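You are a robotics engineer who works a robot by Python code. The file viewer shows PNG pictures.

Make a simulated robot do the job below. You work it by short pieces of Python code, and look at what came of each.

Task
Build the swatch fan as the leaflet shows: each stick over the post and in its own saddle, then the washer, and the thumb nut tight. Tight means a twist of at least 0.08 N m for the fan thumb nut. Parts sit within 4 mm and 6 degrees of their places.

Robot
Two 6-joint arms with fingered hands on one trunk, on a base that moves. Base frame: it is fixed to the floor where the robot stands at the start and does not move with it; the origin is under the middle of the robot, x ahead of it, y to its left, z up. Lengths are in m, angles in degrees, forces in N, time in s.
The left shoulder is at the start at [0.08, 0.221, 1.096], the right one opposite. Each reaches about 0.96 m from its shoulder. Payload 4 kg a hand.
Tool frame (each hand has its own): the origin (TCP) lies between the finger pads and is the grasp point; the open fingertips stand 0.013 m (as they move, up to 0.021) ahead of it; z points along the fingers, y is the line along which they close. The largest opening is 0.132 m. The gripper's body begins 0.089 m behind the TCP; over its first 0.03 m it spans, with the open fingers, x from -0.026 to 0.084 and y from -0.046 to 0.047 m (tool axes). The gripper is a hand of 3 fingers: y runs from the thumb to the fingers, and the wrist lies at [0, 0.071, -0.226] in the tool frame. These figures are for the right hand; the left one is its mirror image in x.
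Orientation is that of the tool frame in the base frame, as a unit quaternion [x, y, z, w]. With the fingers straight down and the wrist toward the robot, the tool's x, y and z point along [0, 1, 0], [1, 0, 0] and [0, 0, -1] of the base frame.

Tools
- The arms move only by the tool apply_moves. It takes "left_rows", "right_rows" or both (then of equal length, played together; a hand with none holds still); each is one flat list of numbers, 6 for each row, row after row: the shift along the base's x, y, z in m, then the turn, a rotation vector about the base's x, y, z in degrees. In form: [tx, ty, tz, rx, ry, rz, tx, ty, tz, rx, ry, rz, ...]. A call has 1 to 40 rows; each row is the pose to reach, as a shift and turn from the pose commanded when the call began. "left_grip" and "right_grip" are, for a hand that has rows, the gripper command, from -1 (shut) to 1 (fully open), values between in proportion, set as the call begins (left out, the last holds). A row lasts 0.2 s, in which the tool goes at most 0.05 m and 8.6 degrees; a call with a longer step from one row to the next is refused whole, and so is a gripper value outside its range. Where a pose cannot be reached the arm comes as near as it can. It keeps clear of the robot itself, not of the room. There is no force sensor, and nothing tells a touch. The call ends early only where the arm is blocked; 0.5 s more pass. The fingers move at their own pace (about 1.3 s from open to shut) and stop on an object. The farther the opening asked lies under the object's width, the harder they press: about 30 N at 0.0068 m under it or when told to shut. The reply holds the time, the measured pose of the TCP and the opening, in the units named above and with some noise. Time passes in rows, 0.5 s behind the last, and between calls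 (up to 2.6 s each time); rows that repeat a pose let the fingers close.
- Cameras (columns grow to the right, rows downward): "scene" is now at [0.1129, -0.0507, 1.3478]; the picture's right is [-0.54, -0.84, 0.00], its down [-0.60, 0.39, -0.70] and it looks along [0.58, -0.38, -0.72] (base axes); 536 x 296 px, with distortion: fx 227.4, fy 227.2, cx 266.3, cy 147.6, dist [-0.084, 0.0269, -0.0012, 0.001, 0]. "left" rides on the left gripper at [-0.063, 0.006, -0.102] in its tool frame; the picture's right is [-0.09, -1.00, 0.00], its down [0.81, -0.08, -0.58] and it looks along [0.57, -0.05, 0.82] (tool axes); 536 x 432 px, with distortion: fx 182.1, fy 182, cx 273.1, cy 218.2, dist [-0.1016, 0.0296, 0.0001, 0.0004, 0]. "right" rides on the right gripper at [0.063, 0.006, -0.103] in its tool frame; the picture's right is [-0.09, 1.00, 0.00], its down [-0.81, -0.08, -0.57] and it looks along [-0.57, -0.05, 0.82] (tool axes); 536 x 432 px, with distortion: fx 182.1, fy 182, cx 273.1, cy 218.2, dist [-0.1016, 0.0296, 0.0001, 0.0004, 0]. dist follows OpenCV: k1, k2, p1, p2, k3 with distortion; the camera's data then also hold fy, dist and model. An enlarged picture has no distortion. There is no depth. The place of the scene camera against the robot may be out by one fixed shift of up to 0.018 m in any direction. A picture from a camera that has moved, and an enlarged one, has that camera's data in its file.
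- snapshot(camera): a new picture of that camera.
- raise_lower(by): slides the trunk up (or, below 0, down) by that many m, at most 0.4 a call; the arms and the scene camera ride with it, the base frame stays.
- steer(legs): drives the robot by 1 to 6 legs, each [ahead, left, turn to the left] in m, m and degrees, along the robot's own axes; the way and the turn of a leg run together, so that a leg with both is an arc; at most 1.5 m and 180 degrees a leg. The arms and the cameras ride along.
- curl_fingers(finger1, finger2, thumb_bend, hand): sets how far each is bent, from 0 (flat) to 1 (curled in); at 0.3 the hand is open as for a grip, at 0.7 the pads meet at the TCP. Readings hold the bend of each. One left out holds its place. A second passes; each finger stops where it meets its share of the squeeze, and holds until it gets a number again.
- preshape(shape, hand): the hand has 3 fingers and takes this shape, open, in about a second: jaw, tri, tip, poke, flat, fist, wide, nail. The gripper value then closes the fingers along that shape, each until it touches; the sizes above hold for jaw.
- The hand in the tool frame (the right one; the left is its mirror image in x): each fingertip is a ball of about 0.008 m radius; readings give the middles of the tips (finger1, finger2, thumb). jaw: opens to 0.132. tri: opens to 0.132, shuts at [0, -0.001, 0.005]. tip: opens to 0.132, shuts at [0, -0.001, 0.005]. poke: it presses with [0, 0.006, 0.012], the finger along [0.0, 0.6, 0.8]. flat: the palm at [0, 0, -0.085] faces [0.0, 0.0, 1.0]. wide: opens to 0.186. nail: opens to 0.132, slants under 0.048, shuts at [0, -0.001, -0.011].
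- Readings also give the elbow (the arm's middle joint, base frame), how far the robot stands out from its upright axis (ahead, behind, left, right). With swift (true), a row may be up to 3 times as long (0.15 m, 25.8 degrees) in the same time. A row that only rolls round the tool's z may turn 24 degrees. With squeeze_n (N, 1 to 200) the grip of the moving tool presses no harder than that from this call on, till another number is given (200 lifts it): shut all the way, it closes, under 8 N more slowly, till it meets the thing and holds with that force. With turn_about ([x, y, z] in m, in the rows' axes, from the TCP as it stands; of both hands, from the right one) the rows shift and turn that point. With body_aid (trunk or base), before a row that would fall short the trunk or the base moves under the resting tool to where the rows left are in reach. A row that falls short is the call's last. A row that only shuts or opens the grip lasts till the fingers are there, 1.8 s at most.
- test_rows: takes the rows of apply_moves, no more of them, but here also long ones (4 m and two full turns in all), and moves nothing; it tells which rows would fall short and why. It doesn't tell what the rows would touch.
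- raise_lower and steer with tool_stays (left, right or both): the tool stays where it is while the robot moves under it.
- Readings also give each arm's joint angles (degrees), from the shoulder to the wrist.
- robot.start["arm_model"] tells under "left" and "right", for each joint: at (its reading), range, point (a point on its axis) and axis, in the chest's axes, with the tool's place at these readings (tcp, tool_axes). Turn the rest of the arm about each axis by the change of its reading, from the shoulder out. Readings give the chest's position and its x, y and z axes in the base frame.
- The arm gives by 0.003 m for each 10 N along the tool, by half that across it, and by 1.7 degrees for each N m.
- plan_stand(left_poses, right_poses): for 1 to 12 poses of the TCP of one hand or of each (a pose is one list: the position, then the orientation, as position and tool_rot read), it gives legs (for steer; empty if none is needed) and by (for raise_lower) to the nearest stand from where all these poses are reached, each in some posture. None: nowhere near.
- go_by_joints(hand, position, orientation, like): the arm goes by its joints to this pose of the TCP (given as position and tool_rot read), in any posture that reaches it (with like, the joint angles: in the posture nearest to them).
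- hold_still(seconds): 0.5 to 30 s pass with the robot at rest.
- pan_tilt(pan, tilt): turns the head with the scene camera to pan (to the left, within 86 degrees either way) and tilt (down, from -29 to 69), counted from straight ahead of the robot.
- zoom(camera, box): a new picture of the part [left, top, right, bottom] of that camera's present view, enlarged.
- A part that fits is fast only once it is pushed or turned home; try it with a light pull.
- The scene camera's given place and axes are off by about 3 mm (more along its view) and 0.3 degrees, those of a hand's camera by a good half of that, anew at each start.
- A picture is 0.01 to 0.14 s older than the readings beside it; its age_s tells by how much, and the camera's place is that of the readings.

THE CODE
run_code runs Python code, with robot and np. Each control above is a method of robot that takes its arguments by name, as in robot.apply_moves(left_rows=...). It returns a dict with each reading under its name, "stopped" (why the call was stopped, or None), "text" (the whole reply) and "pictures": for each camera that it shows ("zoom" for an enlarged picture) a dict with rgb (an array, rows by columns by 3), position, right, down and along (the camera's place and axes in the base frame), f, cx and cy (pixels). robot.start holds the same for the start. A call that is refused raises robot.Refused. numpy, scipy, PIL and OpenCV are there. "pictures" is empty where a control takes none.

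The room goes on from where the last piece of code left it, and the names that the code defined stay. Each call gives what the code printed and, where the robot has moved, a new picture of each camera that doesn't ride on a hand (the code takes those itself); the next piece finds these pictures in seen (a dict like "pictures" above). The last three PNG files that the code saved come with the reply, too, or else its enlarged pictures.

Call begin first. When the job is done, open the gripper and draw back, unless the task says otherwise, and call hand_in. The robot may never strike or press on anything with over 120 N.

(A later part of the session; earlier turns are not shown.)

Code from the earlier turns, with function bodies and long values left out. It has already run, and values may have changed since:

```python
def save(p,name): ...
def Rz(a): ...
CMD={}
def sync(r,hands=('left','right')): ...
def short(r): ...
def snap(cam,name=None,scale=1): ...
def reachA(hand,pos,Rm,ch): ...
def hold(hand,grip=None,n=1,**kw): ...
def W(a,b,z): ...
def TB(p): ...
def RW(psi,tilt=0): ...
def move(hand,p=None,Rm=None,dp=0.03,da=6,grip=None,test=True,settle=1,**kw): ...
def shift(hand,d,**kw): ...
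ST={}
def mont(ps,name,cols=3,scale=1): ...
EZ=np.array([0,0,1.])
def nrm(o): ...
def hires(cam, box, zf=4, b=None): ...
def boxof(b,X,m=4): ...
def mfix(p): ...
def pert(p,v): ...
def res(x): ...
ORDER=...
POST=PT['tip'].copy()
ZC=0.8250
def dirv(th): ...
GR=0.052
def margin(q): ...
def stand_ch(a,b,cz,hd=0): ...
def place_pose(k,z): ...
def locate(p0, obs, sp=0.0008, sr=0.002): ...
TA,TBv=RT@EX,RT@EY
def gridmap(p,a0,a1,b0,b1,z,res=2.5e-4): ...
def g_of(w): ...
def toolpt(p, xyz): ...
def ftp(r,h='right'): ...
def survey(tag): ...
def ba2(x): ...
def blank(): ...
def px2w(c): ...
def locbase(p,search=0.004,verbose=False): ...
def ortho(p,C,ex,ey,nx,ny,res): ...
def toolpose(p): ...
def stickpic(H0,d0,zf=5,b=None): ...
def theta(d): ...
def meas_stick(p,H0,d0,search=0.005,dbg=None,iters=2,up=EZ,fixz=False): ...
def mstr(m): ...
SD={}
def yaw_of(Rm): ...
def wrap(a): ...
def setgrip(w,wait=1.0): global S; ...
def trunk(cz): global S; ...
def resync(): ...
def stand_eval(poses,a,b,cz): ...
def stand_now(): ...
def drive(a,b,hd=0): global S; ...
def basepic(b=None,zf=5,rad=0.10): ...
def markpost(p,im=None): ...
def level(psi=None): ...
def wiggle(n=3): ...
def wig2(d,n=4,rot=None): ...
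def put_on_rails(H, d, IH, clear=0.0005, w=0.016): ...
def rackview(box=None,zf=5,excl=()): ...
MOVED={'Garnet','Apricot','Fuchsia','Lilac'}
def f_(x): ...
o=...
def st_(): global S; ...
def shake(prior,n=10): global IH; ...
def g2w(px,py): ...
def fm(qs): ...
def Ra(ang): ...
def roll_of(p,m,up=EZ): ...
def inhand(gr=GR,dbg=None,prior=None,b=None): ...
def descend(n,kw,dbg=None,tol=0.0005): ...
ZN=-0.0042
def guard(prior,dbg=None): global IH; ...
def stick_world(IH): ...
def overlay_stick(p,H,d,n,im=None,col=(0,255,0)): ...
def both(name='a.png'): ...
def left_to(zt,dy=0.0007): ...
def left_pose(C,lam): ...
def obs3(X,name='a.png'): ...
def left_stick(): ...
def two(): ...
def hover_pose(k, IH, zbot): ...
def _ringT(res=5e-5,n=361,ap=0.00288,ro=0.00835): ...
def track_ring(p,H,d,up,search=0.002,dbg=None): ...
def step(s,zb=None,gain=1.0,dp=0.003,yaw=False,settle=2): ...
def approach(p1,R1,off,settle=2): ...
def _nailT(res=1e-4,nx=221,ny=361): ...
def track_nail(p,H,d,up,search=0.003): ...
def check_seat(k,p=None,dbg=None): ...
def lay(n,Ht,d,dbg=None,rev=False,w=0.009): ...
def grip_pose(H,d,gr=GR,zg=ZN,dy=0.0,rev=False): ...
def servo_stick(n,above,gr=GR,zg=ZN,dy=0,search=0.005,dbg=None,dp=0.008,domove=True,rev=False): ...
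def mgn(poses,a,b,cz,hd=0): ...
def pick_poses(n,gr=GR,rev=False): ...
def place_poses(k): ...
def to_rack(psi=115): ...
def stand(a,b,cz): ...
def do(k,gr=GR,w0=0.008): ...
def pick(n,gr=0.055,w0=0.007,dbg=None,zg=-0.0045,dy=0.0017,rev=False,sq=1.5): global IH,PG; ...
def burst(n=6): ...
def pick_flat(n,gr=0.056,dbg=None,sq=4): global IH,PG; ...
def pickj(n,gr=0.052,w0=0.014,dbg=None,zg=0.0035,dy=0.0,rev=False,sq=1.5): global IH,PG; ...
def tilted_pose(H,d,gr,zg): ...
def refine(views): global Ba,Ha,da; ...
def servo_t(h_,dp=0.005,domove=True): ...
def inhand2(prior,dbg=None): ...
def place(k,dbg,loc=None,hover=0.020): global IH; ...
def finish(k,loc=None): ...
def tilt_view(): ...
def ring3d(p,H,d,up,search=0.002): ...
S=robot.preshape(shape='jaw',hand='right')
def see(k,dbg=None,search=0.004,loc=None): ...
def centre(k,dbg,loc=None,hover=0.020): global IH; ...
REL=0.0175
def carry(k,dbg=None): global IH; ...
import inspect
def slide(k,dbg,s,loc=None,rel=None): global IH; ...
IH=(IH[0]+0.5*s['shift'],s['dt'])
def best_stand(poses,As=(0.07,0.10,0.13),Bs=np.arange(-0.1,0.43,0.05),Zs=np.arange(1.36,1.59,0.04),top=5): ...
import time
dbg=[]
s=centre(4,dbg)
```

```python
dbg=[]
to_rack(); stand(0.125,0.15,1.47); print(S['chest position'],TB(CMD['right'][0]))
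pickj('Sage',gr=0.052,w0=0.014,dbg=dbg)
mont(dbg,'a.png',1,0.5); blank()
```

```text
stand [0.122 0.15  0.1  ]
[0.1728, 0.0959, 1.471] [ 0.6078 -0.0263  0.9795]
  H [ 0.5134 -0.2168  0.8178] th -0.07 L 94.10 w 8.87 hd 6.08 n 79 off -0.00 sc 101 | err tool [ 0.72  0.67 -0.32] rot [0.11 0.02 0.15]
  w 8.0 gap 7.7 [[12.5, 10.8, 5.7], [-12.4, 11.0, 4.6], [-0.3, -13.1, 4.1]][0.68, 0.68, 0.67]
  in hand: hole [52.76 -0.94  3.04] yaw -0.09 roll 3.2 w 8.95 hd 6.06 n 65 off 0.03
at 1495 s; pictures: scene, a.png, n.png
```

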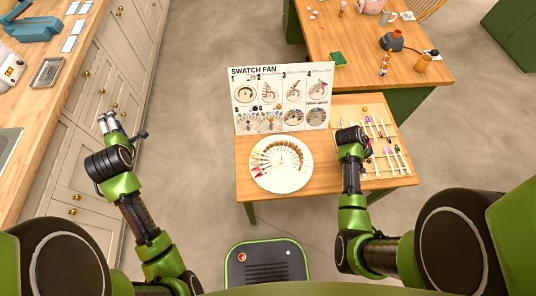

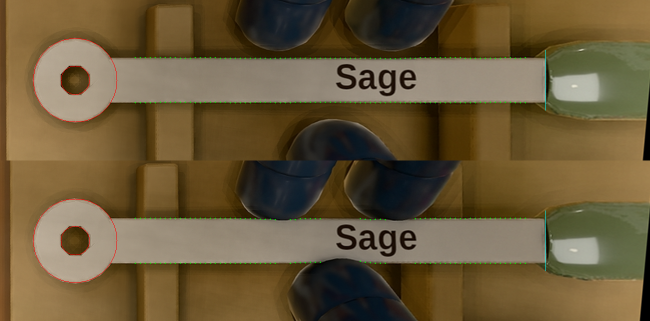

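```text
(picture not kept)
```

```python
dbg=[]
carry(5); s=centre(5,dbg); slide(5,dbg,s)
mont(dbg,'a.png',2,0.5); blank()
```

```text
in hand2 [52.81 -0.99  2.98] yaw -0.06 sc 1.46 1.08
  n85 sh [-0.1  0. ] sc 1.2 1.1 dL -0.1 roll 3| e [ 1.77 -1.07] tip 18.9 tcp 70.8 yaw -0.2
  n84 sh [ 0.1 -0.1] sc 1.3 1.2 dL 0.0 roll 3| e [-0.88 -0.03] tip 2.9 tcp 54.9 yaw -0.2
  n84 sh [ 0. -0.] sc 1.3 1.2 dL 0.1 roll 3| e [-1.01  0.01] tip 2.7 tcp 54.8 yaw -0.2
  n85 sh [-0.1  0.1] sc 1.4 1.1 dL -0.0 roll 3| e [ 0.24 -0.1 ] tip 2.5 tcp 54.5 yaw -0.2
  n83 sh [ 0.1 -0.1] sc 1.3 1.2 dL 0.1 roll 3| e [-0.79  0.25] tip -1.0 tcp 51.0 yaw -0.2
  n81 sh [-0.  -0.1] sc 1.2 1.2 dL -0.1 roll 3| e [-0.61 -0.14] tip -4.3 tcp 47.5 yaw -0.3
  n80 sh [-0.  -0.1] sc 1.1 1.2 dL -0.1 roll 3| e [0.07 0.54] tip -8.8 tcp 43.1 yaw -0.4
  n77 sh [-0.3 -0.1] sc 0.9 1.1 dL -1.5 roll 3| e [0.54 0.05] tip -12.2 tcp 38.3 yaw -0.4
  n77 sh [0.  0.1] sc 0.9 1.2 dL -0.2 roll 3| e [ 0.27 -0.04] tip -13.7 tcp 38.1 yaw -0.2
  n77 sh [-0.1 -0.2] sc 1.0 1.1 dL -0.4 roll 3| e [ 0.16 -0.27] tip -17.9 tcp 33.7 yaw -0.4
  n77 sh [ 0.2 -0.2] sc 0.9 1.1 dL -0.1 roll 3| e [-0.08 -0.32] tip -23.2 tcp 28.7 yaw -0.5
  n76 sh [ 0.  -0.3] sc 1.0 1.1 dL -0.2 roll 3| e [-0.27 -0.4 ] tip -27.0 tcp 24.7 yaw -0.8
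  n74 sh [0. 0.] sc 1.1 1.1 dL -0.3 roll 3| e [-0.32 -0.08] tip -31.4 tcp 20.3 yaw -0.1
  n73 sh [ 0.  -0.1] sc 1.0 1.1 dL -0.2 roll 3| e [-0.16 -0.17] tip -34.7 tcp 16.9 yaw -0.1
  seat check Sage: ring off [-0.25 -0.1 ] nail off [ 0.6 -0.3] sc 1.05 1.18
at 1520 s; pictures: scene, b.png, a.png, n.png
```

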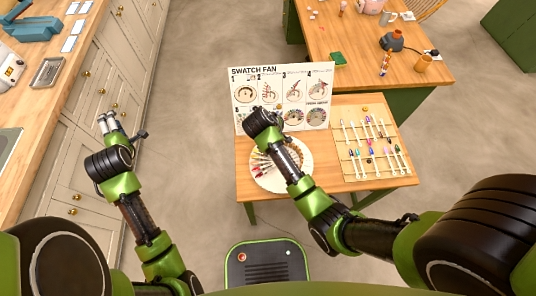

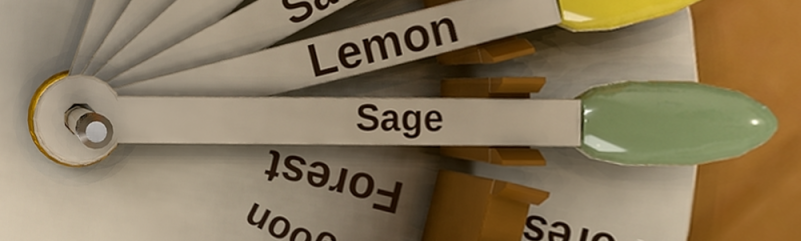

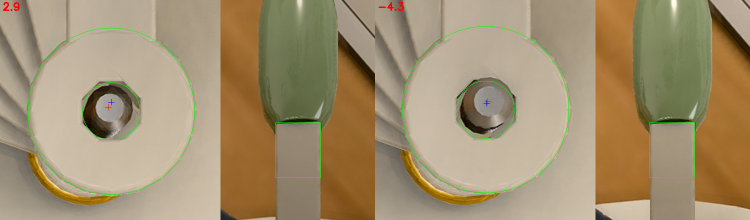

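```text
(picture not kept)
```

```python
ST.pop('Sage',None)
dbg=[]
to_rack()
pickj('Forest',gr=0.050,w0=0.014,dbg=dbg)
mont(dbg,'a.png',1,0.5); blank()
```

```text
H [ 0.517  -0.4766  0.8185] th 4.74 L 94.06 w 8.90 hd 6.07 n 79 off -0.00 sc 121 | err tool [ 0.32 -0.58 -0.69] rot [ 0.16 -0.   -0.11]
  H [ 0.5177 -0.4773  0.8181] th 4.61 L 94.09 w 8.91 hd 6.11 n 79 off 0.01 sc 124 | err tool [ 0.03 -0.28  0.21] rot [ 0.16 -0.03 -0.03]
  w 6.5 gap 7.7 [[11.8, 12.6, 6.1], [-11.3, 10.9, 6.2], [-0.6, -12.2, 4.4]][0.68, 0.68, 0.68]
  in hand: hole [49.74  0.92  4.77] yaw -1.34 roll 1.4 w 9.00 hd 6.20 n 63 off 0.04
at 1540 s; pictures: scene, a.png, n.png
```

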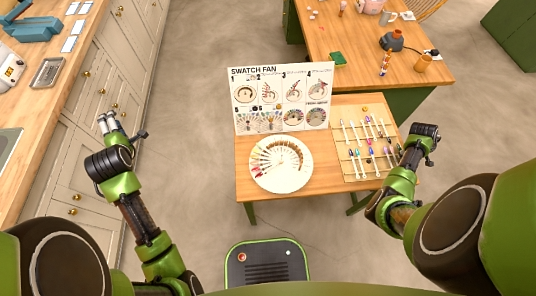

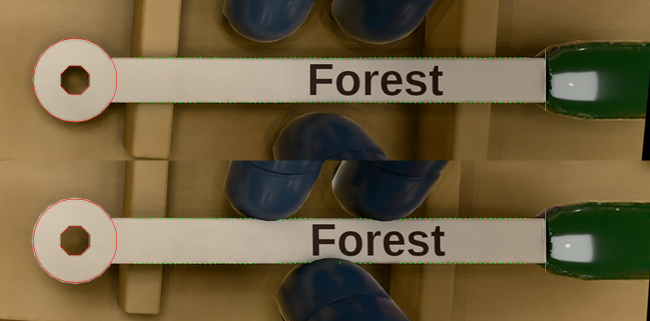

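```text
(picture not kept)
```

```python
dbg=[]
carry(6); s=centre(6,dbg); slide(6,dbg,s)
mont(dbg,'a.png',2,0.5); blank()
```

```text
in hand2 [49.84  0.98  4.77] yaw -1.37 sc 1.41 1.22
  n78 sh [ 0. -0.] sc 1.2 1.2 dL -0.1 roll 2| e [ 0.05 -2.67] tip 19.9 tcp 71.0 yaw 0.2
  n74 sh [0. 0.] sc 1.3 1.2 dL 0.1 roll 2| e [-0.26  0.65] tip 2.6 tcp 53.8 yaw -0.2
  n76 sh [-0.  0.] sc 1.3 1.2 dL 0.1 roll 2| e [-0.61  0.42] tip 1.9 tcp 53.2 yaw -0.3
  n74 sh [-0.2 -0. ] sc 1.3 1.2 dL -0.2 roll 2| e [0.71 0.16] tip 2.1 tcp 53.1 yaw -0.3
  n76 sh [0.2 0. ] sc 1.3 1.2 dL 0.0 roll 2| e [ 0.9  -0.69] tip 1.5 tcp 52.6 yaw -0.3
  n75 sh [-0.1 -0.1] sc 1.3 1.2 dL -0.1 roll 2| e [-0.09  0.24] tip 2.3 tcp 53.3 yaw -0.4
  n77 sh [-0.1  0.1] sc 1.3 1.2 dL -0.2 roll 2| e [ 0.09 -0.4 ] tip -0.8 tcp 50.2 yaw -0.3
  n76 sh [0.1 0. ] sc 1.4 1.2 dL -0.0 roll 2| e [0.22 0.75] tip -4.8 tcp 46.4 yaw -0.4
  n74 sh [ 0. -0.] sc 1.1 1.2 dL -0.1 roll 2| e [0.16 0.44] tip -9.0 tcp 42.1 yaw -0.3
  n72 sh [-0.1  0.2] sc 0.9 1.2 dL -0.5 roll 1| e [-0.49  0.58] tip -12.7 tcp 38.0 yaw -0.1
  n72 sh [ 0.1 -0.1] sc 0.9 1.2 dL -0.1 roll 2| e [0.19 0.59] tip -17.9 tcp 33.2 yaw -0.3
  n71 sh [-0.1 -0.2] sc 0.9 1.1 dL -0.7 roll 2| e [-0.33  0.03] tip -21.6 tcp 28.9 yaw -0.6
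  n71 sh [-0.4 -0.1] sc 0.9 1.0 dL -2.2 roll 1| e [-0.22  0.5 ] tip -24.6 tcp 24.4 yaw -0.5
  n71 sh [-0.1  0. ] sc 0.9 1.1 dL -1.2 roll 1| e [-0.22  0.08] tip -25.3 tcp 24.7 yaw -0.5
  n71 sh [-0.1  0. ] sc 0.9 1.1 dL -1.2 roll 1| e [-0.06 -0.04] tip -25.3 tcp 24.7 yaw -0.4
  n71 sh [-0.3 -0.4] sc 1.0 1.2 dL -0.2 roll 2| e [-0.33  0.19] tip -25.0 tcp 26.0 yaw -0.9
  n70 sh [-0.  -0.4] sc 0.9 1.0 dL -1.8 roll 2| e [-0.21 -0.15] tip -27.5 tcp 21.7 yaw -0.6
  n70 sh [ 0.1 -0.1] sc 0.9 1.1 dL -1.5 roll 1| e [-0.06 -0.23] tip -28.1 tcp 21.5 yaw -0.4
  n70 sh [ 0.1 -0.1] sc 0.9 1.1 dL -1.4 roll 2| e [-0.07 -0.24] tip -28.2 tcp 21.6 yaw -0.4
  n71 sh [ 0.2 -0.1] sc 0.9 1.1 dL -0.8 roll 2| e [ 0.42 -0.12] tip -27.2 tcp 23.3 yaw -0.4
  n69 sh [-0. -0.] sc 0.9 1.1 dL -1.5 roll 2| e [ 0.13 -0.24] tip -30.3 tcp 19.3 yaw -0.4
  n69 sh [-0.1  0. ] sc 0.9 1.1 dL -1.4 roll 2| e [-0.01 -0.17] tip -30.6 tcp 19.1 yaw -0.2
  n69 sh [0. 0.] sc 0.9 1.1 dL -1.3 roll 1| e [-0.06 -0.15] tip -30.7 tcp 19.1 yaw -0.3
  n70 sh [-0.1  0.1] sc 0.9 1.1 dL -1.0 roll 2| e [-0.18  0.  ] tip -29.6 tcp 20.5 yaw -0.1
  n70 sh [0.1 0.6] sc 0.9 1.0 dL -1.1 roll 2| e [-0.23  0.53] tip -27.6 tcp 22.5 yaw 0.3
Traceback (most recent call last):
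  File "code137", line 2, in <module>
    carry(6); s=centre(6,dbg); slide(6,dbg,s)
                               ~~~~~^^^^^^^^^
  File "code129", line 8, in slide
    assert nb<5,'stays bound'
           ^^^^
AssertionError: stays bound
at 1571 s; pictures: scene, 5028_zoom.png, 5029_zoom.png, 5030_zoom.png
```

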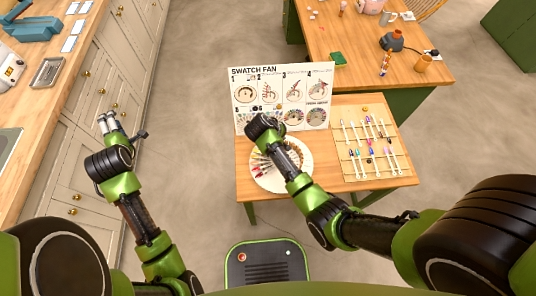

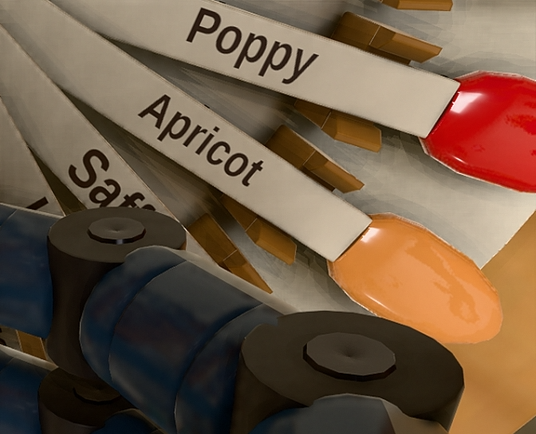

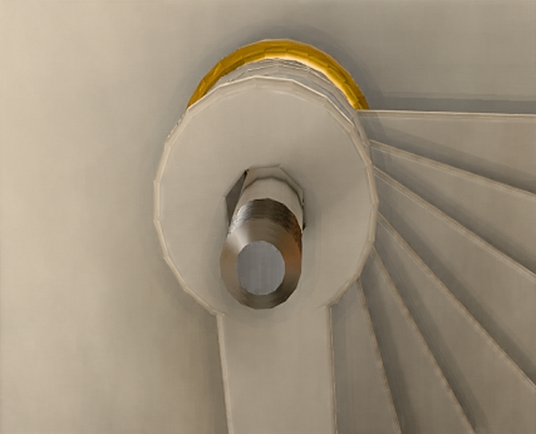

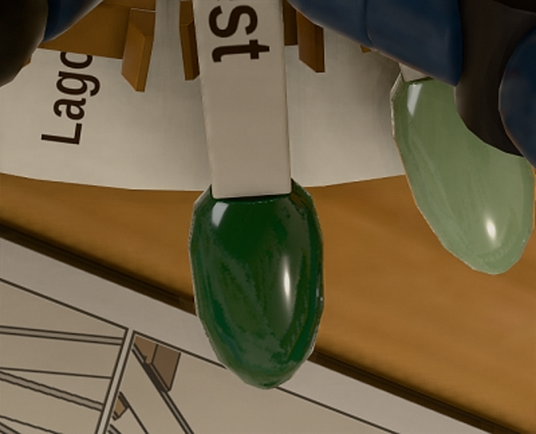

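```python
def slide(k,dbg,s,loc=None,rel=None,L0=None):
    global IH
    rel=REL if rel is None else rel; n=0; nb=0; L0=s['dL'] if L0 is None else L0
    while True:
        bound=s['dL']-L0<-0.0010
        if bound and nb>=1 and np.linalg.norm(s['e'])<0.00035: L0=s['dL']; bound=False
        if s['tcp']<rel+0.001 and not bound: break
        dz=0 if bound else min(0.0035 if s['zb']>POST[2]-0.004 else 0.0045,s['tcp']-rel)
        nb=nb+1 if bound else 0
        assert nb<5,'stays bound'
        if nb>=3: dz=-0.002
        p0,R0=CMD['right']; R1=Rz(s['dyaw']*0.7)@R0 if abs(s['dyaw'])>0.7 else R0
        cor=(s['e']*0.6 if bound else (s['e0']+s['e'])*0.2)
        move('right',p0+cor-EZ*dz+R0@IH[0]-R1@IH[0],R1,dp=0.002,settle=1); s1=see(k,dbg if n==1 else None,loc=loc); n+=1
        assert s1['dL']>-0.006 and np.abs(s1['shift']).max()<0.0025 and s1['sc2']>0.4 and s1['sc']>0.35 and abs(s1['roll'])<11,'stick moved in hand'
        s=s1; L0=max(L0,min(s['dL'],0))
        if abs(s['dL']-L0)<0.0008: IH=(IH[0]+0.5*s['shift'],s['dt'])
    assert abs(s['dyaw'])<1.3
    finish(k,loc)
dbg=[]; s=see(6,dbg)
slide(6,dbg,s)
mont(dbg,'a.png',2,0.5); blank()
```

```text
n70 sh [0.1 0.6] sc 0.9 1.0 dL -1.1 roll 2| e [-0.23  0.54] tip -27.6 tcp 22.4 yaw 0.3
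  n69 sh [-0.   0.2] sc 0.9 1.1 dL -1.3 roll 2| e [ 0.11 -0.1 ] tip -31.8 tcp 18.1 yaw -0.1
  seat check Forest: ring off [-0.2  -0.35] nail off [-0.6 -0.4] sc 1.09 1.30
at 1578 s; pictures: scene, b.png, a.png, n.png
```

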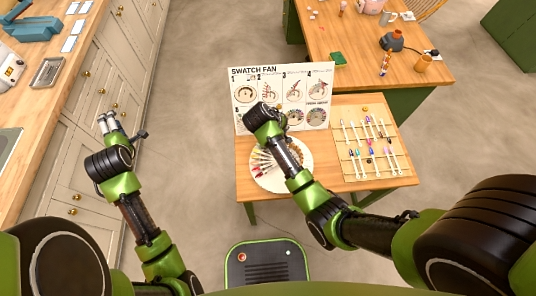

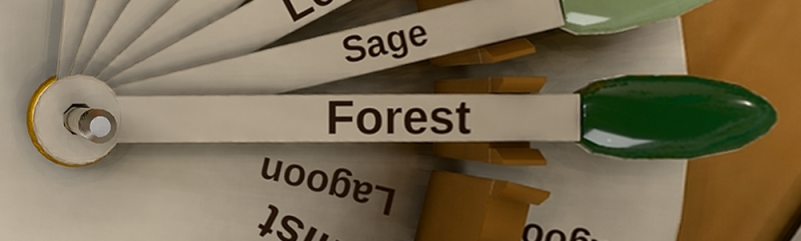

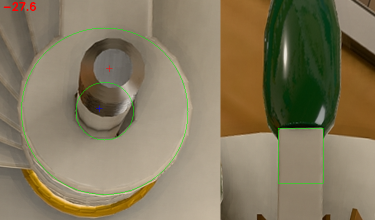

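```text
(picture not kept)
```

```python
ST.pop('Forest',None)
for cz in (1.44,1.52):
  ch=stand_ch(0.125,0.15,cz,0)
  for psi in range(-150,211,30):
    q=reachA('right',W(0.57,-0.25,0.83),RW(psi),ch); print(cz,psi,None if q is None else np.round(q).astype(int))
```

```text
1.44 -150 [ 35  -1   0  96  36 -78 113]
1.44 -120 [ 36   4   0  89  40 -97  88]
1.44 -90 [  34   10    0   83   35 -113   64]
1.44 -60 None
1.44 -30 None
1.44 0 None
1.44 30 None
1.44 60 [  16    6    0   88  -40 -102  -82]
1.44 90 [  16    0    0   94  -38  -83 -106]
1.44 120 [  20   -4    0   99  -27  -65 -135]
1.44 150 None
1.44 180 [ 31  -5   0 100  22 -61 144]
1.44 210 [ 35  -1   0  96  36 -78 113]
1.52 -150 [ 35   1   0  80  39 -67 104]
1.52 -120 [ 36   6   0  73  40 -86  79]
1.52 -90 [  34   12    0   66   33 -101   56]
1.52 -60 [  31   17    0   59   20 -111   31]
1.52 -30 None
1.52 0 [  22   18    0   58  -15 -113  -24]
1.52 30 [  19   14    0   64  -30 -105  -49]
1.52 60 [ 16   8   0  71 -39 -91 -73]
1.52 90 [ 16   2   0  79 -40 -72 -97]
1.52 120 [  20   -3    0   84  -31  -53 -127]
1.52 150 None
1.52 180 [ 31  -4   0  85  26 -49 137]
1.52 210 [ 35   1   0  80  39 -67 104]
at 1578 s; pictures: none, as the robot has not moved
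```

```python
dbg=[]
to_rack(); stand(0.122,0.15,1.515)
pickj('Lagoon',gr=0.052,w0=0.014,dbg=dbg)
mont(dbg,'a.png',1,0.5); blank()
```

```text
H [ 0.5138 -0.2794  0.8188] th -0.12 L 94.12 w 8.88 hd 6.07 n 79 off 0.07 sc 94 | err tool [0.42 0.65 0.14] rot [ 0.1   0.12 -0.13]
  w 5.2 gap 7.9 [[12.0, 10.5, 6.2], [-11.6, 11.8, 5.8], [-0.6, -13.1, 3.8]][0.68, 0.68, 0.68]
  in hand: hole [52.06 -3.46  4.4 ] yaw 2.81 roll 1.9 w 9.00 hd 6.13 n 58 off -0.01
at 1598 s; pictures: scene, a.png, n.png
```

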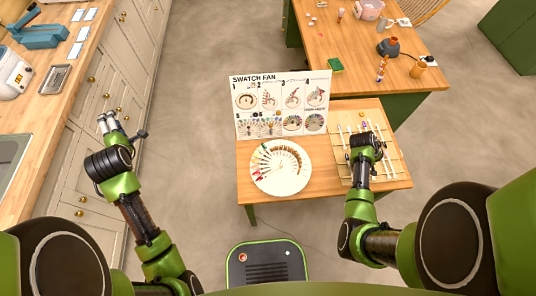

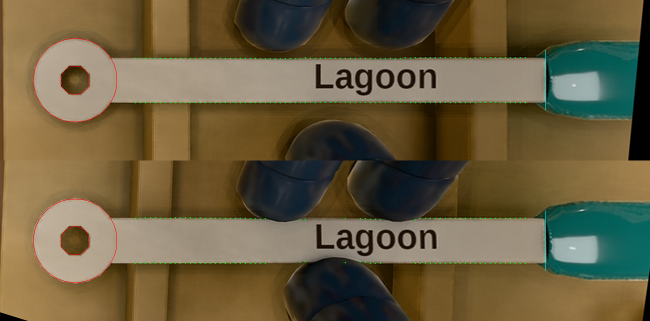

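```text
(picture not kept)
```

```python
dbg=[]
carry(7); s=centre(7,dbg); slide(7,dbg,s)
mont(dbg,'a.png',2,0.5); blank()
```

```text
in hand2 [52.17 -3.46  4.29] yaw 2.87 sc 1.45 1.24
  n64 sh [ 0.1 -0.1] sc 1.3 1.1 dL 0.2 roll 2| e [-0.01 -0.68] tip 17.8 tcp 66.3 yaw -0.2
  n65 sh [-0.3 -0.1] sc 1.3 1.2 dL -0.0 roll 2| e [ 0.39 -0.97] tip 2.4 tcp 50.6 yaw -0.2
  n65 sh [0. 0.] sc 1.3 1.2 dL -0.1 roll 3| e [-0.36 -0.38] tip 3.0 tcp 51.2 yaw -0.3
  n65 sh [0.3 0.1] sc 1.3 1.2 dL 0.2 roll 2| e [-0.93 -0.14] tip -0.0 tcp 48.4 yaw -0.1
  n64 sh [-0.1 -0.2] sc 1.3 1.2 dL -0.2 roll 2| e [ 0.43 -0.42] tip -3.7 tcp 44.3 yaw -0.4
  n64 sh [0.2 0.1] sc 1.2 1.2 dL -0.0 roll 2| e [0.68 0.17] tip -7.6 tcp 40.7 yaw -0.2
  n64 sh [-0.6  0.2] sc 0.9 1.1 dL -2.0 roll 2| e [-0.36  0.37] tip -10.2 tcp 36.1 yaw -0.1
  n64 sh [-0.5  0.1] sc 0.9 1.1 dL -2.0 roll 2| e [-0.44  0.54] tip -10.3 tcp 36.0 yaw -0.1
  n64 sh [-0.3 -0.2] sc 0.9 1.2 dL -1.1 roll 2| e [-0.43  0.33] tip -10.9 tcp 36.2 yaw -0.5
  n64 sh [-0.1  0.1] sc 0.9 1.2 dL 0.7 roll 2| e [-0.61  0.26] tip -11.4 tcp 37.6 yaw -0.1
  n63 sh [0.1 0.1] sc 0.9 1.2 dL -0.3 roll 3| e [-0.25  0.64] tip -14.6 tcp 33.3 yaw -0.1
  n64 sh [ 0.  -0.2] sc 0.9 1.1 dL -0.2 roll 2| e [0.4  0.13] tip -18.8 tcp 29.3 yaw -0.4
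  n64 sh [-0.4 -1.1] sc 0.9 1.0 dL -1.6 roll 2| e [-0.43  0.01] tip -21.9 tcp 24.8 yaw -1.5
  n63 sh [-0.  -0.7] sc 0.9 1.0 dL -0.7 roll 2| e [-0.26 -0.3 ] tip -23.3 tcp 24.4 yaw -0.3
  n60 sh [0. 0.] sc 0.9 1.1 dL -0.5 roll 4| e [0.2 0.1] tip -26.6 tcp 21.1 yaw 0.3
  n61 sh [-0.  -0.5] sc 0.9 1.1 dL -0.8 roll 3| e [-0.02 -0.31] tip -30.5 tcp 17.0 yaw -0.2
  seat check Lagoon: ring off [-0.45 -0.15] nail off [ 0.4 -0.2] sc 1.03 1.25
at 1625 s; pictures: scene, b.png, a.png, n.png
```

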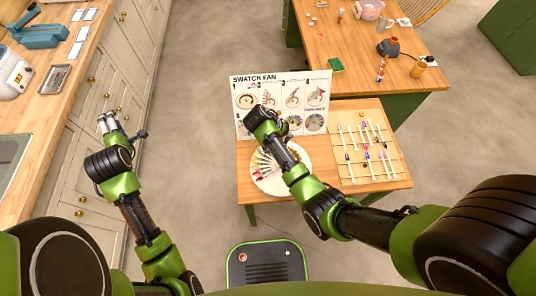

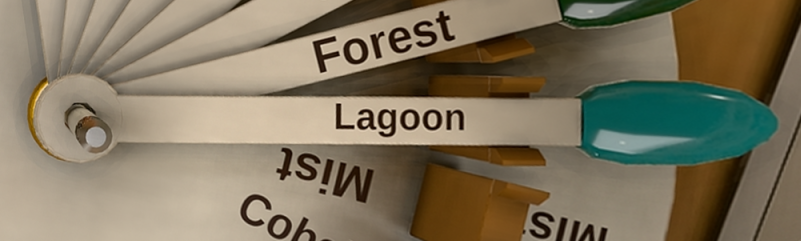

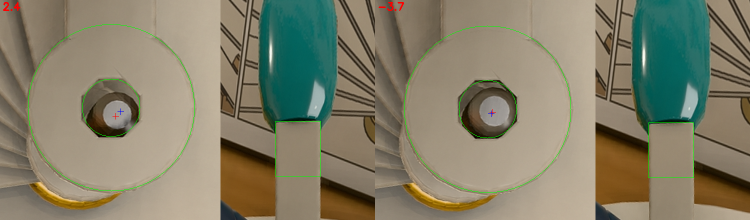

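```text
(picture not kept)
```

```python
ST.pop('Lagoon',None)
t0=time.time()
def jaw_place(k):
    ih=(np.array([0.052,0,0.004]),np.array([-1.,0,0]))
    return [hover_pose(k,ih,POST[2]+0.026),hover_pose(k,ih,ZC+0.0025*k+0.011)]
for k in range(8,18):
    print(ORDER[k],'place',[(float(a),b,float(c),float(d)) for a,b,c,d in best_stand(jaw_place(k),As=(0.125,),Bs=np.arange(-0.1,0.43,0.1),Zs=(1.50,1.54,1.58),top=6)])
print(time.time()-t0)
```

```text
Mist place [(28.1, 0.125, 0.4, 1.5), (26.2, 0.125, 0.4, 1.54), (25.3, 0.125, 0.3, 1.54), (20.7, 0.125, 0.4, 1.58), (20.6, 0.125, 0.3, 1.58), (20.1, 0.125, 0.3, 1.5)]
Cobalt place [(24.1, 0.125, 0.4, 1.54), (20.9, 0.125, 0.4, 1.5), (18.6, 0.125, 0.3, 1.58), (18.3, 0.125, 0.4, 1.58), (18.2, 0.125, 0.3, 1.54), (15.2, 0.125, 0.2, 1.58)]
Ink place [(19.1, 0.125, 0.4, 1.54), (16.9, 0.125, 0.3, 1.58), (15.9, 0.125, 0.4, 1.58), (13.8, 0.125, 0.4, 1.5), (12.1, 0.125, 0.2, 1.58), (11.5, 0.125, 0.3, 1.54)]
Iris place [(13.9, 0.125, 0.4, 1.58), (12.5, 0.125, 0.4, 1.54), (11.5, 0.125, 0.3, 1.58), (6.9, 0.125, 0.4, 1.5), (6.8, 0.125, 0.2, 1.58), (5.2, 0.125, 0.3, 1.54)]
Lilac place [(12.5, 0.125, 0.4, 1.58), (6.3, 0.125, 0.4, 1.54), (6.2, 0.125, 0.3, 1.58), (2.1, 0.125, 0.2, 1.58), (2.0, 0.125, 0.1, 1.58), (0.5, 0.125, 0.4, 1.5)]
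Fuchsia place [(7.8, 0.125, 0.4, 1.58), (1.5, 0.125, 0.3, 1.58), (0.7, 0.125, 0.4, 1.54), (-99.0, 0.125, 0.4, 1.5), (-99.0, 0.125, 0.3, 1.54), (-99.0, 0.125, 0.3, 1.5)]
Blush place [(3.2, 0.125, 0.4, 1.58), (-99.0, 0.125, 0.4, 1.54), (-99.0, 0.125, 0.4, 1.5), (-99.0, 0.125, 0.3, 1.58), (-99.0, 0.125, 0.3, 1.54), (-99.0, 0.125, 0.3, 1.5)]
Cocoa place [(3.3, 0.125, 0.0, 1.58), (-99.0, 0.125, 0.4, 1.58), (-99.0, 0.125, 0.4, 1.54), (-99.0, 0.125, 0.4, 1.5), (-99.0, 0.125, 0.3, 1.58), (-99.0, 0.125, 0.3, 1.54)]
Pebble place [(8.2, 0.125, -0.1, 1.54), (5.6, 0.125, 0.0, 1.58), (1.3, 0.125, -0.1, 1.5), (-99.0, 0.125, 0.4, 1.58), (-99.0, 0.125, 0.4, 1.54), (-99.0, 0.125, 0.4, 1.5)]
Jet place [(13.3, 0.125, -0.1, 1.54), (10.2, 0.125, 0.0, 1.58), (8.1, 0.125, -0.1, 1.58), (7.2, 0.125, -0.1, 1.5), (3.9, 0.125, 0.0, 1.54), (2.5, 0.125, 0.1, 1.58)]
22.077329397201538
at 1625 s; pictures: none, as the robot has not moved
```

```python
for n,gr in(('Mist',.067),('Iris',.046),('Pebble',.052),('Fuchsia',.056),('Cocoa',.08),('Jet',.057)):
    print(n,[(float(a),float(c),float(d)) for a,b,c,d in best_stand(pick_poses(n,gr),As=(0.125,),Bs=np.arange(-0.1,0.36,0.125),Zs=(1.38,1.42,1.46,1.5,1.54),top=8)])
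```

```text
Mist [(26.0, 0.15, 1.38), (25.2, 0.02, 1.42), (22.0, 0.02, 1.38), (21.9, 0.15, 1.42), (20.5, 0.02, 1.46), (19.2, -0.1, 1.46), (18.9, -0.1, 1.42), (17.6, 0.28, 1.38)]
Iris [(26.6, 0.02, 1.38), (23.0, 0.02, 1.42), (22.3, -0.1, 1.42), (20.7, 0.15, 1.38), (19.9, -0.1, 1.46), (17.8, 0.02, 1.46), (17.2, -0.1, 1.38), (15.7, 0.15, 1.42)]
Pebble [(25.9, 0.15, 1.38), (23.0, 0.15, 1.42), (21.6, 0.02, 1.42), (20.9, 0.28, 1.38), (19.8, 0.02, 1.46), (17.9, 0.15, 1.46), (16.6, 0.02, 1.38), (16.4, -0.1, 1.46)]
Fuchsia [(18.2, -0.1, 1.46), (16.6, -0.1, 1.42), (12.3, 0.02, 1.42), (11.4, -0.1, 1.38), (10.7, -0.1, 1.5), (9.4, 0.02, 1.46), (6.6, 0.02, 1.38), (5.6, 0.15, 1.38)]
Cocoa [(13.3, -0.1, 1.42), (12.5, -0.1, 1.46), (7.8, -0.1, 1.38), (6.4, 0.02, 1.38), (5.0, 0.02, 1.42), (-99.0, 0.28, 1.54), (-99.0, 0.28, 1.5), (-99.0, 0.28, 1.46)]
Jet [(12.4, -0.1, 1.46), (12.4, -0.1, 1.42), (7.0, 0.02, 1.38), (6.9, -0.1, 1.38), (-99.0, 0.28, 1.54), (-99.0, 0.28, 1.5), (-99.0, 0.28, 1.46), (-99.0, 0.28, 1.42)]
at 1625 s; pictures: none, as the robot has not moved
```

```python
to_rack(); stand(0.122,0.15,1.42)
move('right',W(0.66,-0.33,0.93),RW(90),grip=g_of(0.06),settle=2)
b=snap('right'); box=(0.48,0.80,-0.5,-0.19)
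p=mfix(hires('right',boxof(b,[W(a,bb,0.815) for a in box[:2] for bb in box[2:]]),4,b))
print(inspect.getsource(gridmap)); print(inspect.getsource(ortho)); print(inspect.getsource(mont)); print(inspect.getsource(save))
o=ortho(p,W(0.64,-0.345,0.8183),-TBv,TA,800,800,4e-4); save(o,'a.png'); blank()
```

```text
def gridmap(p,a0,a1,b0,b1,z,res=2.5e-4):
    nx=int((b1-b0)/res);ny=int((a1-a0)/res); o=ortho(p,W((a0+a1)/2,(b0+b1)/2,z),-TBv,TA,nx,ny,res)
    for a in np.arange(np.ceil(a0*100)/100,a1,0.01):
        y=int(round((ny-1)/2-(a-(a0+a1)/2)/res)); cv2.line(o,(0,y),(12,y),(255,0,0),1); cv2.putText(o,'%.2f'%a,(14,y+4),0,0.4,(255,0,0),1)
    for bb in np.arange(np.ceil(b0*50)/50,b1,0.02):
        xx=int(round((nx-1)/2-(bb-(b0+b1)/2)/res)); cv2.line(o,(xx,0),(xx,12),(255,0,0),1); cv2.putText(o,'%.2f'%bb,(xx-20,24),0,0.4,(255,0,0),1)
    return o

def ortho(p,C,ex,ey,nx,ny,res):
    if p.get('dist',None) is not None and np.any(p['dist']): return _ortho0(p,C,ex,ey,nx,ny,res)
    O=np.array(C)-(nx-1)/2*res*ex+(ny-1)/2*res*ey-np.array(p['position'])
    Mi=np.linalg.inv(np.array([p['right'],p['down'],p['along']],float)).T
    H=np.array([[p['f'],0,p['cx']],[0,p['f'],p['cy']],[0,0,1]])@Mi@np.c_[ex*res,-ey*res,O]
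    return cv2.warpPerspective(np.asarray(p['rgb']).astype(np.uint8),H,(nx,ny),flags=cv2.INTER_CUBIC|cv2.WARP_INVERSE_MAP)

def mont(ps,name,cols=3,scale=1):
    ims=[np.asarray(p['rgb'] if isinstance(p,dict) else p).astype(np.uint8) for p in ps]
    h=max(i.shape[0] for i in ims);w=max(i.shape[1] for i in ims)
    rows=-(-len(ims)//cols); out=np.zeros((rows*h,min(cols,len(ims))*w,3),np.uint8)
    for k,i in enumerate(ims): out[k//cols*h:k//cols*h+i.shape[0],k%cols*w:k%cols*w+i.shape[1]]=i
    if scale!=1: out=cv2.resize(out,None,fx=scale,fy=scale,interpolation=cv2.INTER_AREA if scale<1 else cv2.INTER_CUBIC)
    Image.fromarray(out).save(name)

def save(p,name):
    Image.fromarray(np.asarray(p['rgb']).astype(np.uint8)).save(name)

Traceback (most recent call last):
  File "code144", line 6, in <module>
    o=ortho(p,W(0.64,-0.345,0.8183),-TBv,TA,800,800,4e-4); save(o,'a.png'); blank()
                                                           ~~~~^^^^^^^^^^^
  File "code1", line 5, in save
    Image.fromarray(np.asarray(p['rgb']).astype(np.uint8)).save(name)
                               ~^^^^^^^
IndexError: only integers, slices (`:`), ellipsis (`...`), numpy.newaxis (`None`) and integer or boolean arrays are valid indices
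at 1633 s; pictures: scene, 5398_zoom.png, 5399_zoom.png, 5400_zoom.png
```

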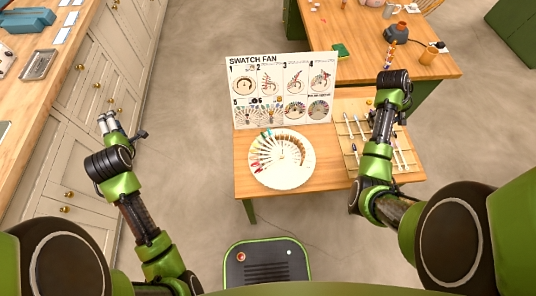

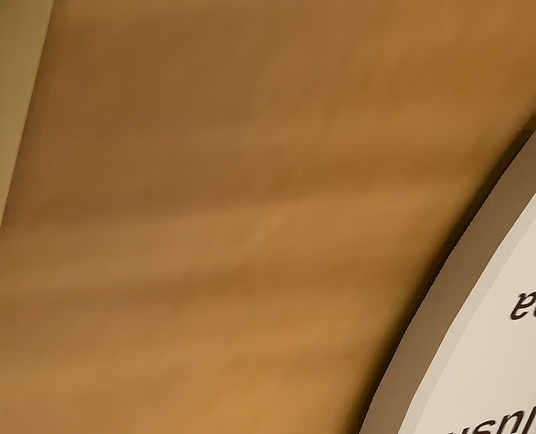

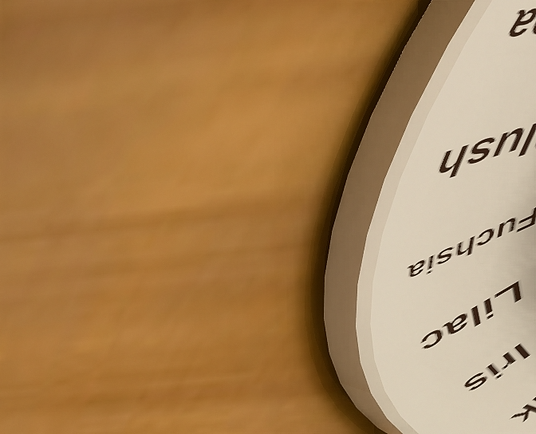

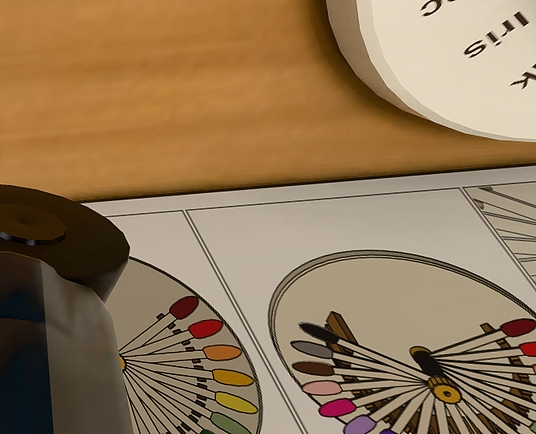

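```python
o=gridmap(p,0.48,0.84,-0.5,-0.19,0.8183,4e-4); mont([o],'a.png',1); blank()
```

```text
at 1633 s; pictures: a.png, n.png
```

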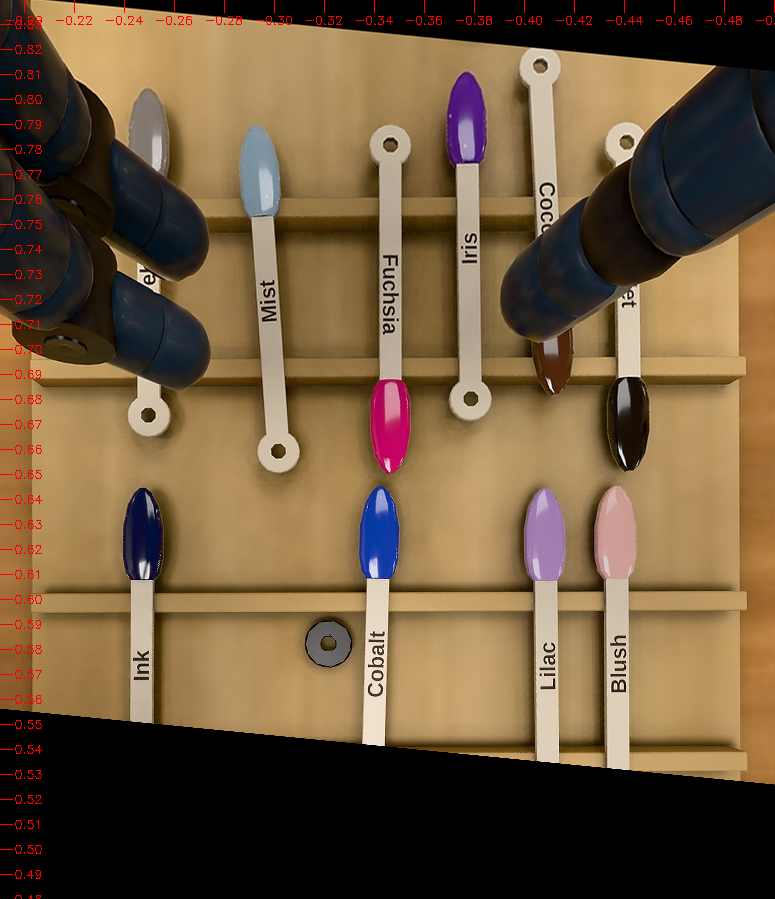

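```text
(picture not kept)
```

```python
dbg=[]
move('right',W(0.70,-0.30,0.88),RW(92),grip=g_of(0.022))
pickj('Mist',gr=0.0605,w0=0.014,dbg=dbg)
mont(dbg,'a.png',1,0.5); blank()
wp=[(W(0.60,-0.23,0.86),RW(94))]
print([round(mgn(wp,0.122,b_,z_),1) for b_,z_ in((0.15,1.42),(0.15,1.48),(0.15,1.53),(0.22,1.53),(0.3,1.53))])
```

```text
H [ 0.6594 -0.3006  0.8189] th 4.02 L 94.10 w 8.90 hd 6.12 n 79 off -0.01 sc 124 | err tool [-0.07  0.82 -0.26] rot [-0.21 -0.06 -0.15]
  w 6.5 gap 7.1 [[11.6, 12.0, 5.5], [-12.1, 10.7, 5.9], [-1.0, -12.0, 3.7]][0.68, 0.68, 0.68]
  in hand: hole [60.27  0.7   3.58] yaw -1.01 roll 1.2 w 8.98 hd 6.19 n 65 off 0.01
[np.float64(23.3), np.float64(28.2), np.float64(31.9), np.float64(29.8), np.float64(25.7)]
at 1648 s; pictures: scene, a.png, n.png
```

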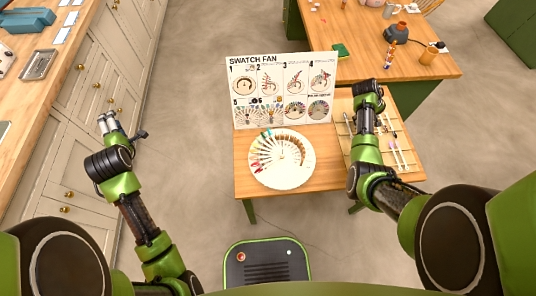

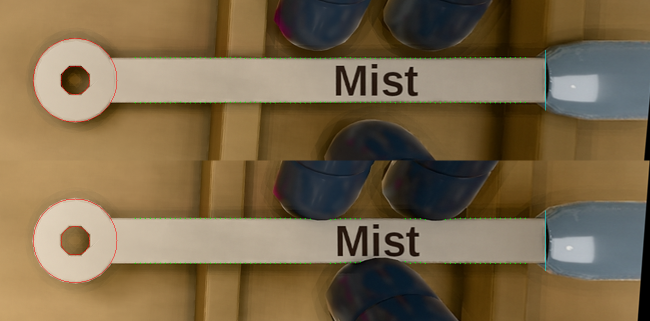

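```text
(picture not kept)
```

```python
def trunk_ts(cz):
    global S
    by=cz-S['chest position'][2]
    if abs(by)<0.005: return
    S=robot.raise_lower(by=float(by),tool_stays='right')
    if S['stopped'] or short(S): print(S['text'])
    sync(S); print('  chest',S['chest position'],'tcp',TB(S['right_position']))
def drive_ts(a,b):
    global S
    a0,b0,h0=stand_now(); v=Rz(-h0)@np.array([a-a0,b-b0,0])
    if np.hypot(v[0],v[1])<0.012: return
    S=robot.steer(legs=[[float(v[0]),float(v[1]),float(-h0 if abs(h0)>0.7 else 0)]],tool_stays='right')
    if S['stopped'] or short(S): print(S['text'])
    sync(S); print('  stand',np.round(stand_now(),3),'tcp',TB(S['right_position']))
shift('right',[0,0,0.012],dp=0.008)
move('right',W(0.575,-0.217,0.85),RW(90),dp=0.02,da=5); inhand2(IH)
trunk_ts(1.53); inhand2(IH); blank()
```

```text
  in hand2 [60.32  0.76  3.52] yaw -1.04 sc 1.43 1.11
  chest [0.1727, 0.0954, 1.5298] tcp [ 0.5747 -0.215   0.8494]
  in hand2 [60.32  0.76  3.52] yaw -1.04 sc 1.42 1.11
at 1653 s; pictures: scene, n.png
```

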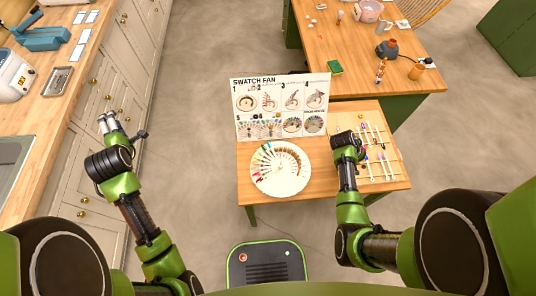

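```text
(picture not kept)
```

```python
drive_ts(0.122,0.29); inhand2(IH)
dbg=[]
carry(8); s=centre(8,dbg); slide(8,dbg,s,rel=0.018)
mont(dbg,'a.png',2,0.5); blank()
```

```text
stand [0.123 0.292 0.3  ] tcp [ 0.575  -0.2158  0.8486]
  in hand2 [60.27  0.75  3.58] yaw -1.04 sc 1.45 1.13
  in hand2 [60.27  0.75  3.58] yaw -1.04 sc 1.45 1.12
  n61 sh [-0.1  0.1] sc 1.3 1.1 dL 0.0 roll 2| e [ 0.64 -1.19] tip 18.6 tcp 63.5 yaw -0.2
  n59 sh [ 0. -0.] sc 1.3 1.1 dL 0.0 roll 2| e [-0.63  0.14] tip 1.4 tcp 46.3 yaw 0.3
  n58 sh [-0.  -0.1] sc 1.3 1.1 dL -0.1 roll 2| e [-0.09  1.02] tip 2.8 tcp 47.4 yaw 0.3
  n61 sh [0.1 0.1] sc 1.3 1.1 dL 0.0 roll 2| e [-0.34 -0.53] tip 2.4 tcp 47.3 yaw 0.3
  n60 sh [ 0. -0.] sc 1.3 1.2 dL 0.0 roll 2| e [-0.45 -0.32] tip -1.4 tcp 43.5 yaw 0.3
  n60 sh [-0.1 -0.1] sc 1.3 1.2 dL -0.1 roll 2| e [0.2  0.53] tip -5.3 tcp 39.4 yaw 0.4
  n59 sh [-0.1  0.1] sc 1.0 1.2 dL -0.1 roll 1| e [-0.31  0.52] tip -9.5 tcp 35.2 yaw 0.4
  n59 sh [ 0.2 -0.1] sc 0.9 1.1 dL -0.1 roll 1| e [-0.43 -0.05] tip -14.0 tcp 30.7 yaw 0.2
  n59 sh [ 0. -0.] sc 1.0 1.1 dL -0.3 roll 2| e [-0.5  -0.02] tip -17.9 tcp 26.7 yaw 0.3
  n59 sh [-0.1 -0. ] sc 1.0 1.0 dL -0.2 roll 1| e [0.08 0.11] tip -22.6 tcp 22.1 yaw 0.3
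  n58 sh [ 0.4 -1. ] sc 0.8 1.0 dL -1.4 roll 1| e [0.25 0.54] tip -25.0 tcp 18.3 yaw -0.6
  n57 sh [ 0.2 -1.6] sc 0.7 0.9 dL -1.8 roll 1| e [0.3  0.67] tip -25.5 tcp 17.5 yaw -1.0
  n57 sh [-0.2 -0.9] sc 0.8 0.9 dL -1.0 roll 1| e [ 0.72 -0.05] tip -27.3 tcp 17.0 yaw -0.2
  seat check Mist: ring off [-0.1 -0.1] nail off [-0.1 -0.3] sc 0.88 1.08
at 1681 s; pictures: scene, b.png, a.png, n.png
```

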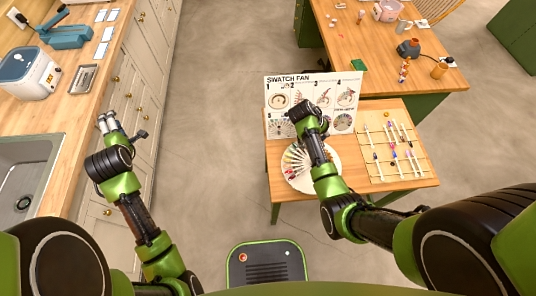

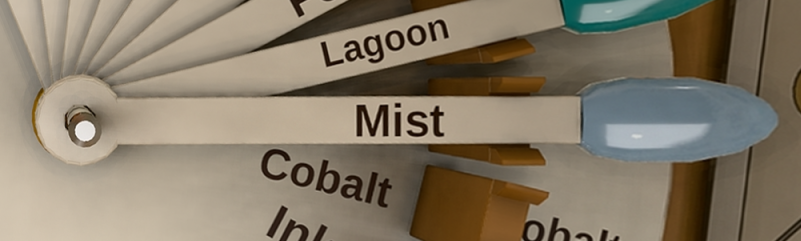

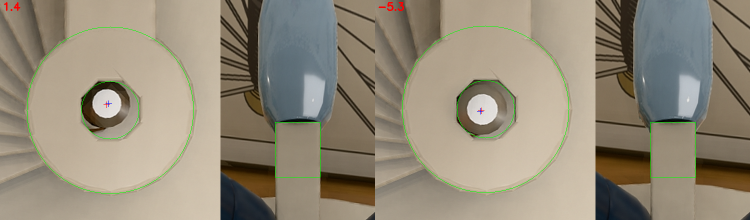

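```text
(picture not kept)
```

```python
ST.pop('Mist',None)
print(GR,ZN)
for st in((0.123,0.292,1.53),(0.123,0.292,1.49),(0.123,0.22,1.53),(0.123,0.22,1.50)):
    print(st,round(mgn(pick_poses('Cobalt',0.06),*st),1),round(mgn(jaw_place(9),*st),1))
```

```text
0.052 -0.0042
(0.123, 0.292, 1.53) 9.6 16.4
(0.123, 0.292, 1.49) 17.9 11.2
(0.123, 0.22, 1.53) 19.1 11.7
(0.123, 0.22, 1.5) 23.5 7.7
at 1681 s; pictures: none, as the robot has not moved
```

```python
dbg=[]
to_rack(95); move('right',W(0.57,-0.30,0.89),RW(90))
S=robot.preshape(shape='nail',hand='right')
n='Cobalt'; kw=dict(gr=0.055,zg=-0.0042,dy=0.0015); gp,gR=grip_pose(*SD[n],**kw)
move('right',gp*[1,1,0]+EZ*0.87,gR,grip=g_of(0.015),settle=4,squeeze_n=8)
move('right',gp+EZ*0.025,gR,settle=2); setgrip(0.007,1.5)
ok=descend(n,kw,dbg); print(ok)
mont(dbg,'a.png',1,0.6); blank()
```

```text
H [ 0.5144 -0.3389  0.8185] th -1.59 L 94.10 w 8.92 hd 6.10 n 55 off -0.01 sc 115 | err tool [ 0.35  0.95 -0.31] rot [-0.13  0.14  0.01]
True
at 1696 s; pictures: scene, a.png, n.png
```

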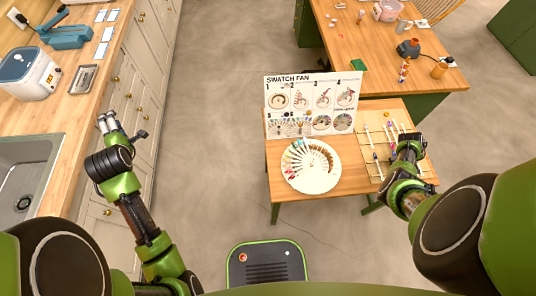

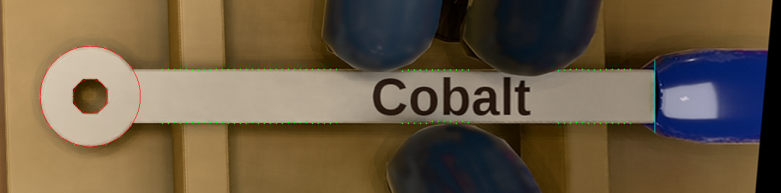

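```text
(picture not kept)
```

```python
dbg=[]
r=hold('right',-1,n=14,squeeze_n=4)
PG=(np.array([0.055,-0.002,-0.004]),np.array([-1.,0,0]))
r=shift('right',[0,0,0.0025],dp=0.002,settle=1); guard(PG,dbg)
move('right',CMD['right'][0]+TBv*0.053,dp=0.008,settle=2)
r=shift('right',[0,0,-0.002],dp=0.002,settle=1)
setgrip(0.009,0.5); shift('right',[0,0,0.008],dp=0.003); shift('right',[0,0,0.02],dp=0.008,settle=2)
SD[n][0]=SD[n][0]+TBv*0.053; p=stickpic(*SD[n]); m=meas_stick(p,*SD[n],0.006,dbg=dbg); print(mstr(m)); SD[n]=[np.r_[m['H'][:2],0.8183],m['d']]; MOVED.add(n)
mont(dbg,'a.png',1,0.6); blank()
```

```text
in hand: hole [55.37 -2.18 -2.98] yaw -0.12 roll -3.5 w 9.07 hd 6.13 n 40 off -0.04
H [ 0.5142 -0.2875  0.8172] th -2.22 L 94.09 w 8.95 hd 6.06 n 79 off -0.04 sc 115
at 1707 s; pictures: scene, a.png, n.png
```

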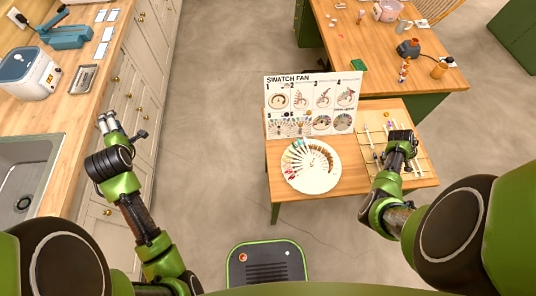

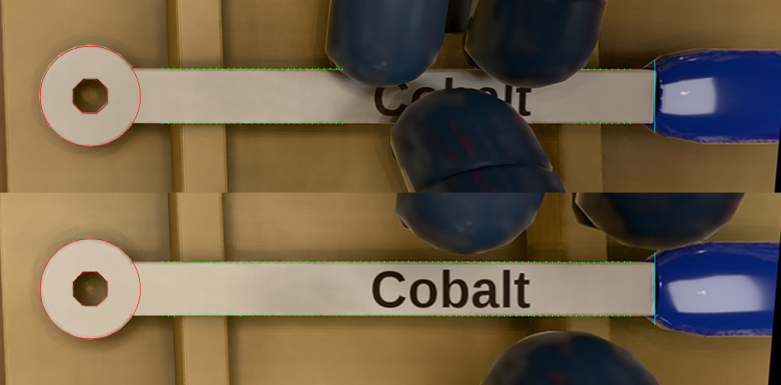

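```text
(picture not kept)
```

```python
dbg=[]
pickj('Cobalt',gr=0.051,w0=0.014,dbg=dbg)
mont(dbg,'a.png',1,0.5); blank()
```

```text
H [ 0.5144 -0.2877  0.8177] th -2.06 L 94.11 w 8.89 hd 6.08 n 79 off 0.03 sc 100 | err tool [ 0.3   0.21 -0.85] rot [-0.1   0.03 -0.08]
  H [ 0.5144 -0.2876  0.8176] th -2.10 L 94.10 w 8.88 hd 6.12 n 79 off 0.03 sc 110 | err tool [ 0.02  0.05 -0.25] rot [-0.1   0.04 -0.04]
  w 7.8 gap 7.0 [[11.8, 10.1, 4.3], [-11.8, 11.3, 4.6], [-0.4, -12.6, 3.9]][0.69, 0.68, 0.67]
  in hand: hole [50.86 -2.11  3.2 ] yaw 0.87 roll 0.5 w 8.98 hd 6.11 n 62 off -0.01
at 1722 s; pictures: scene, a.png, n.png
```

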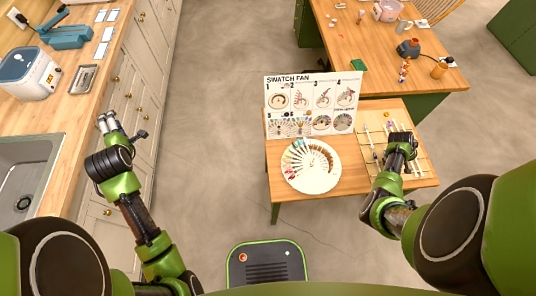

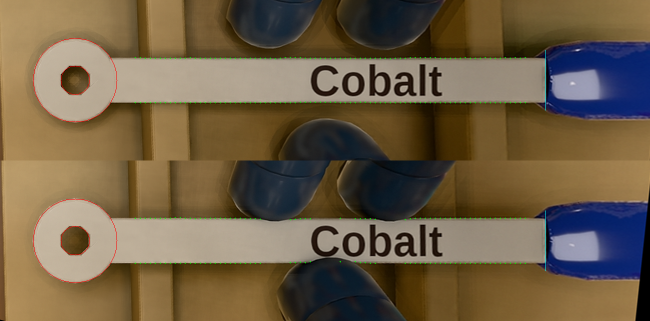

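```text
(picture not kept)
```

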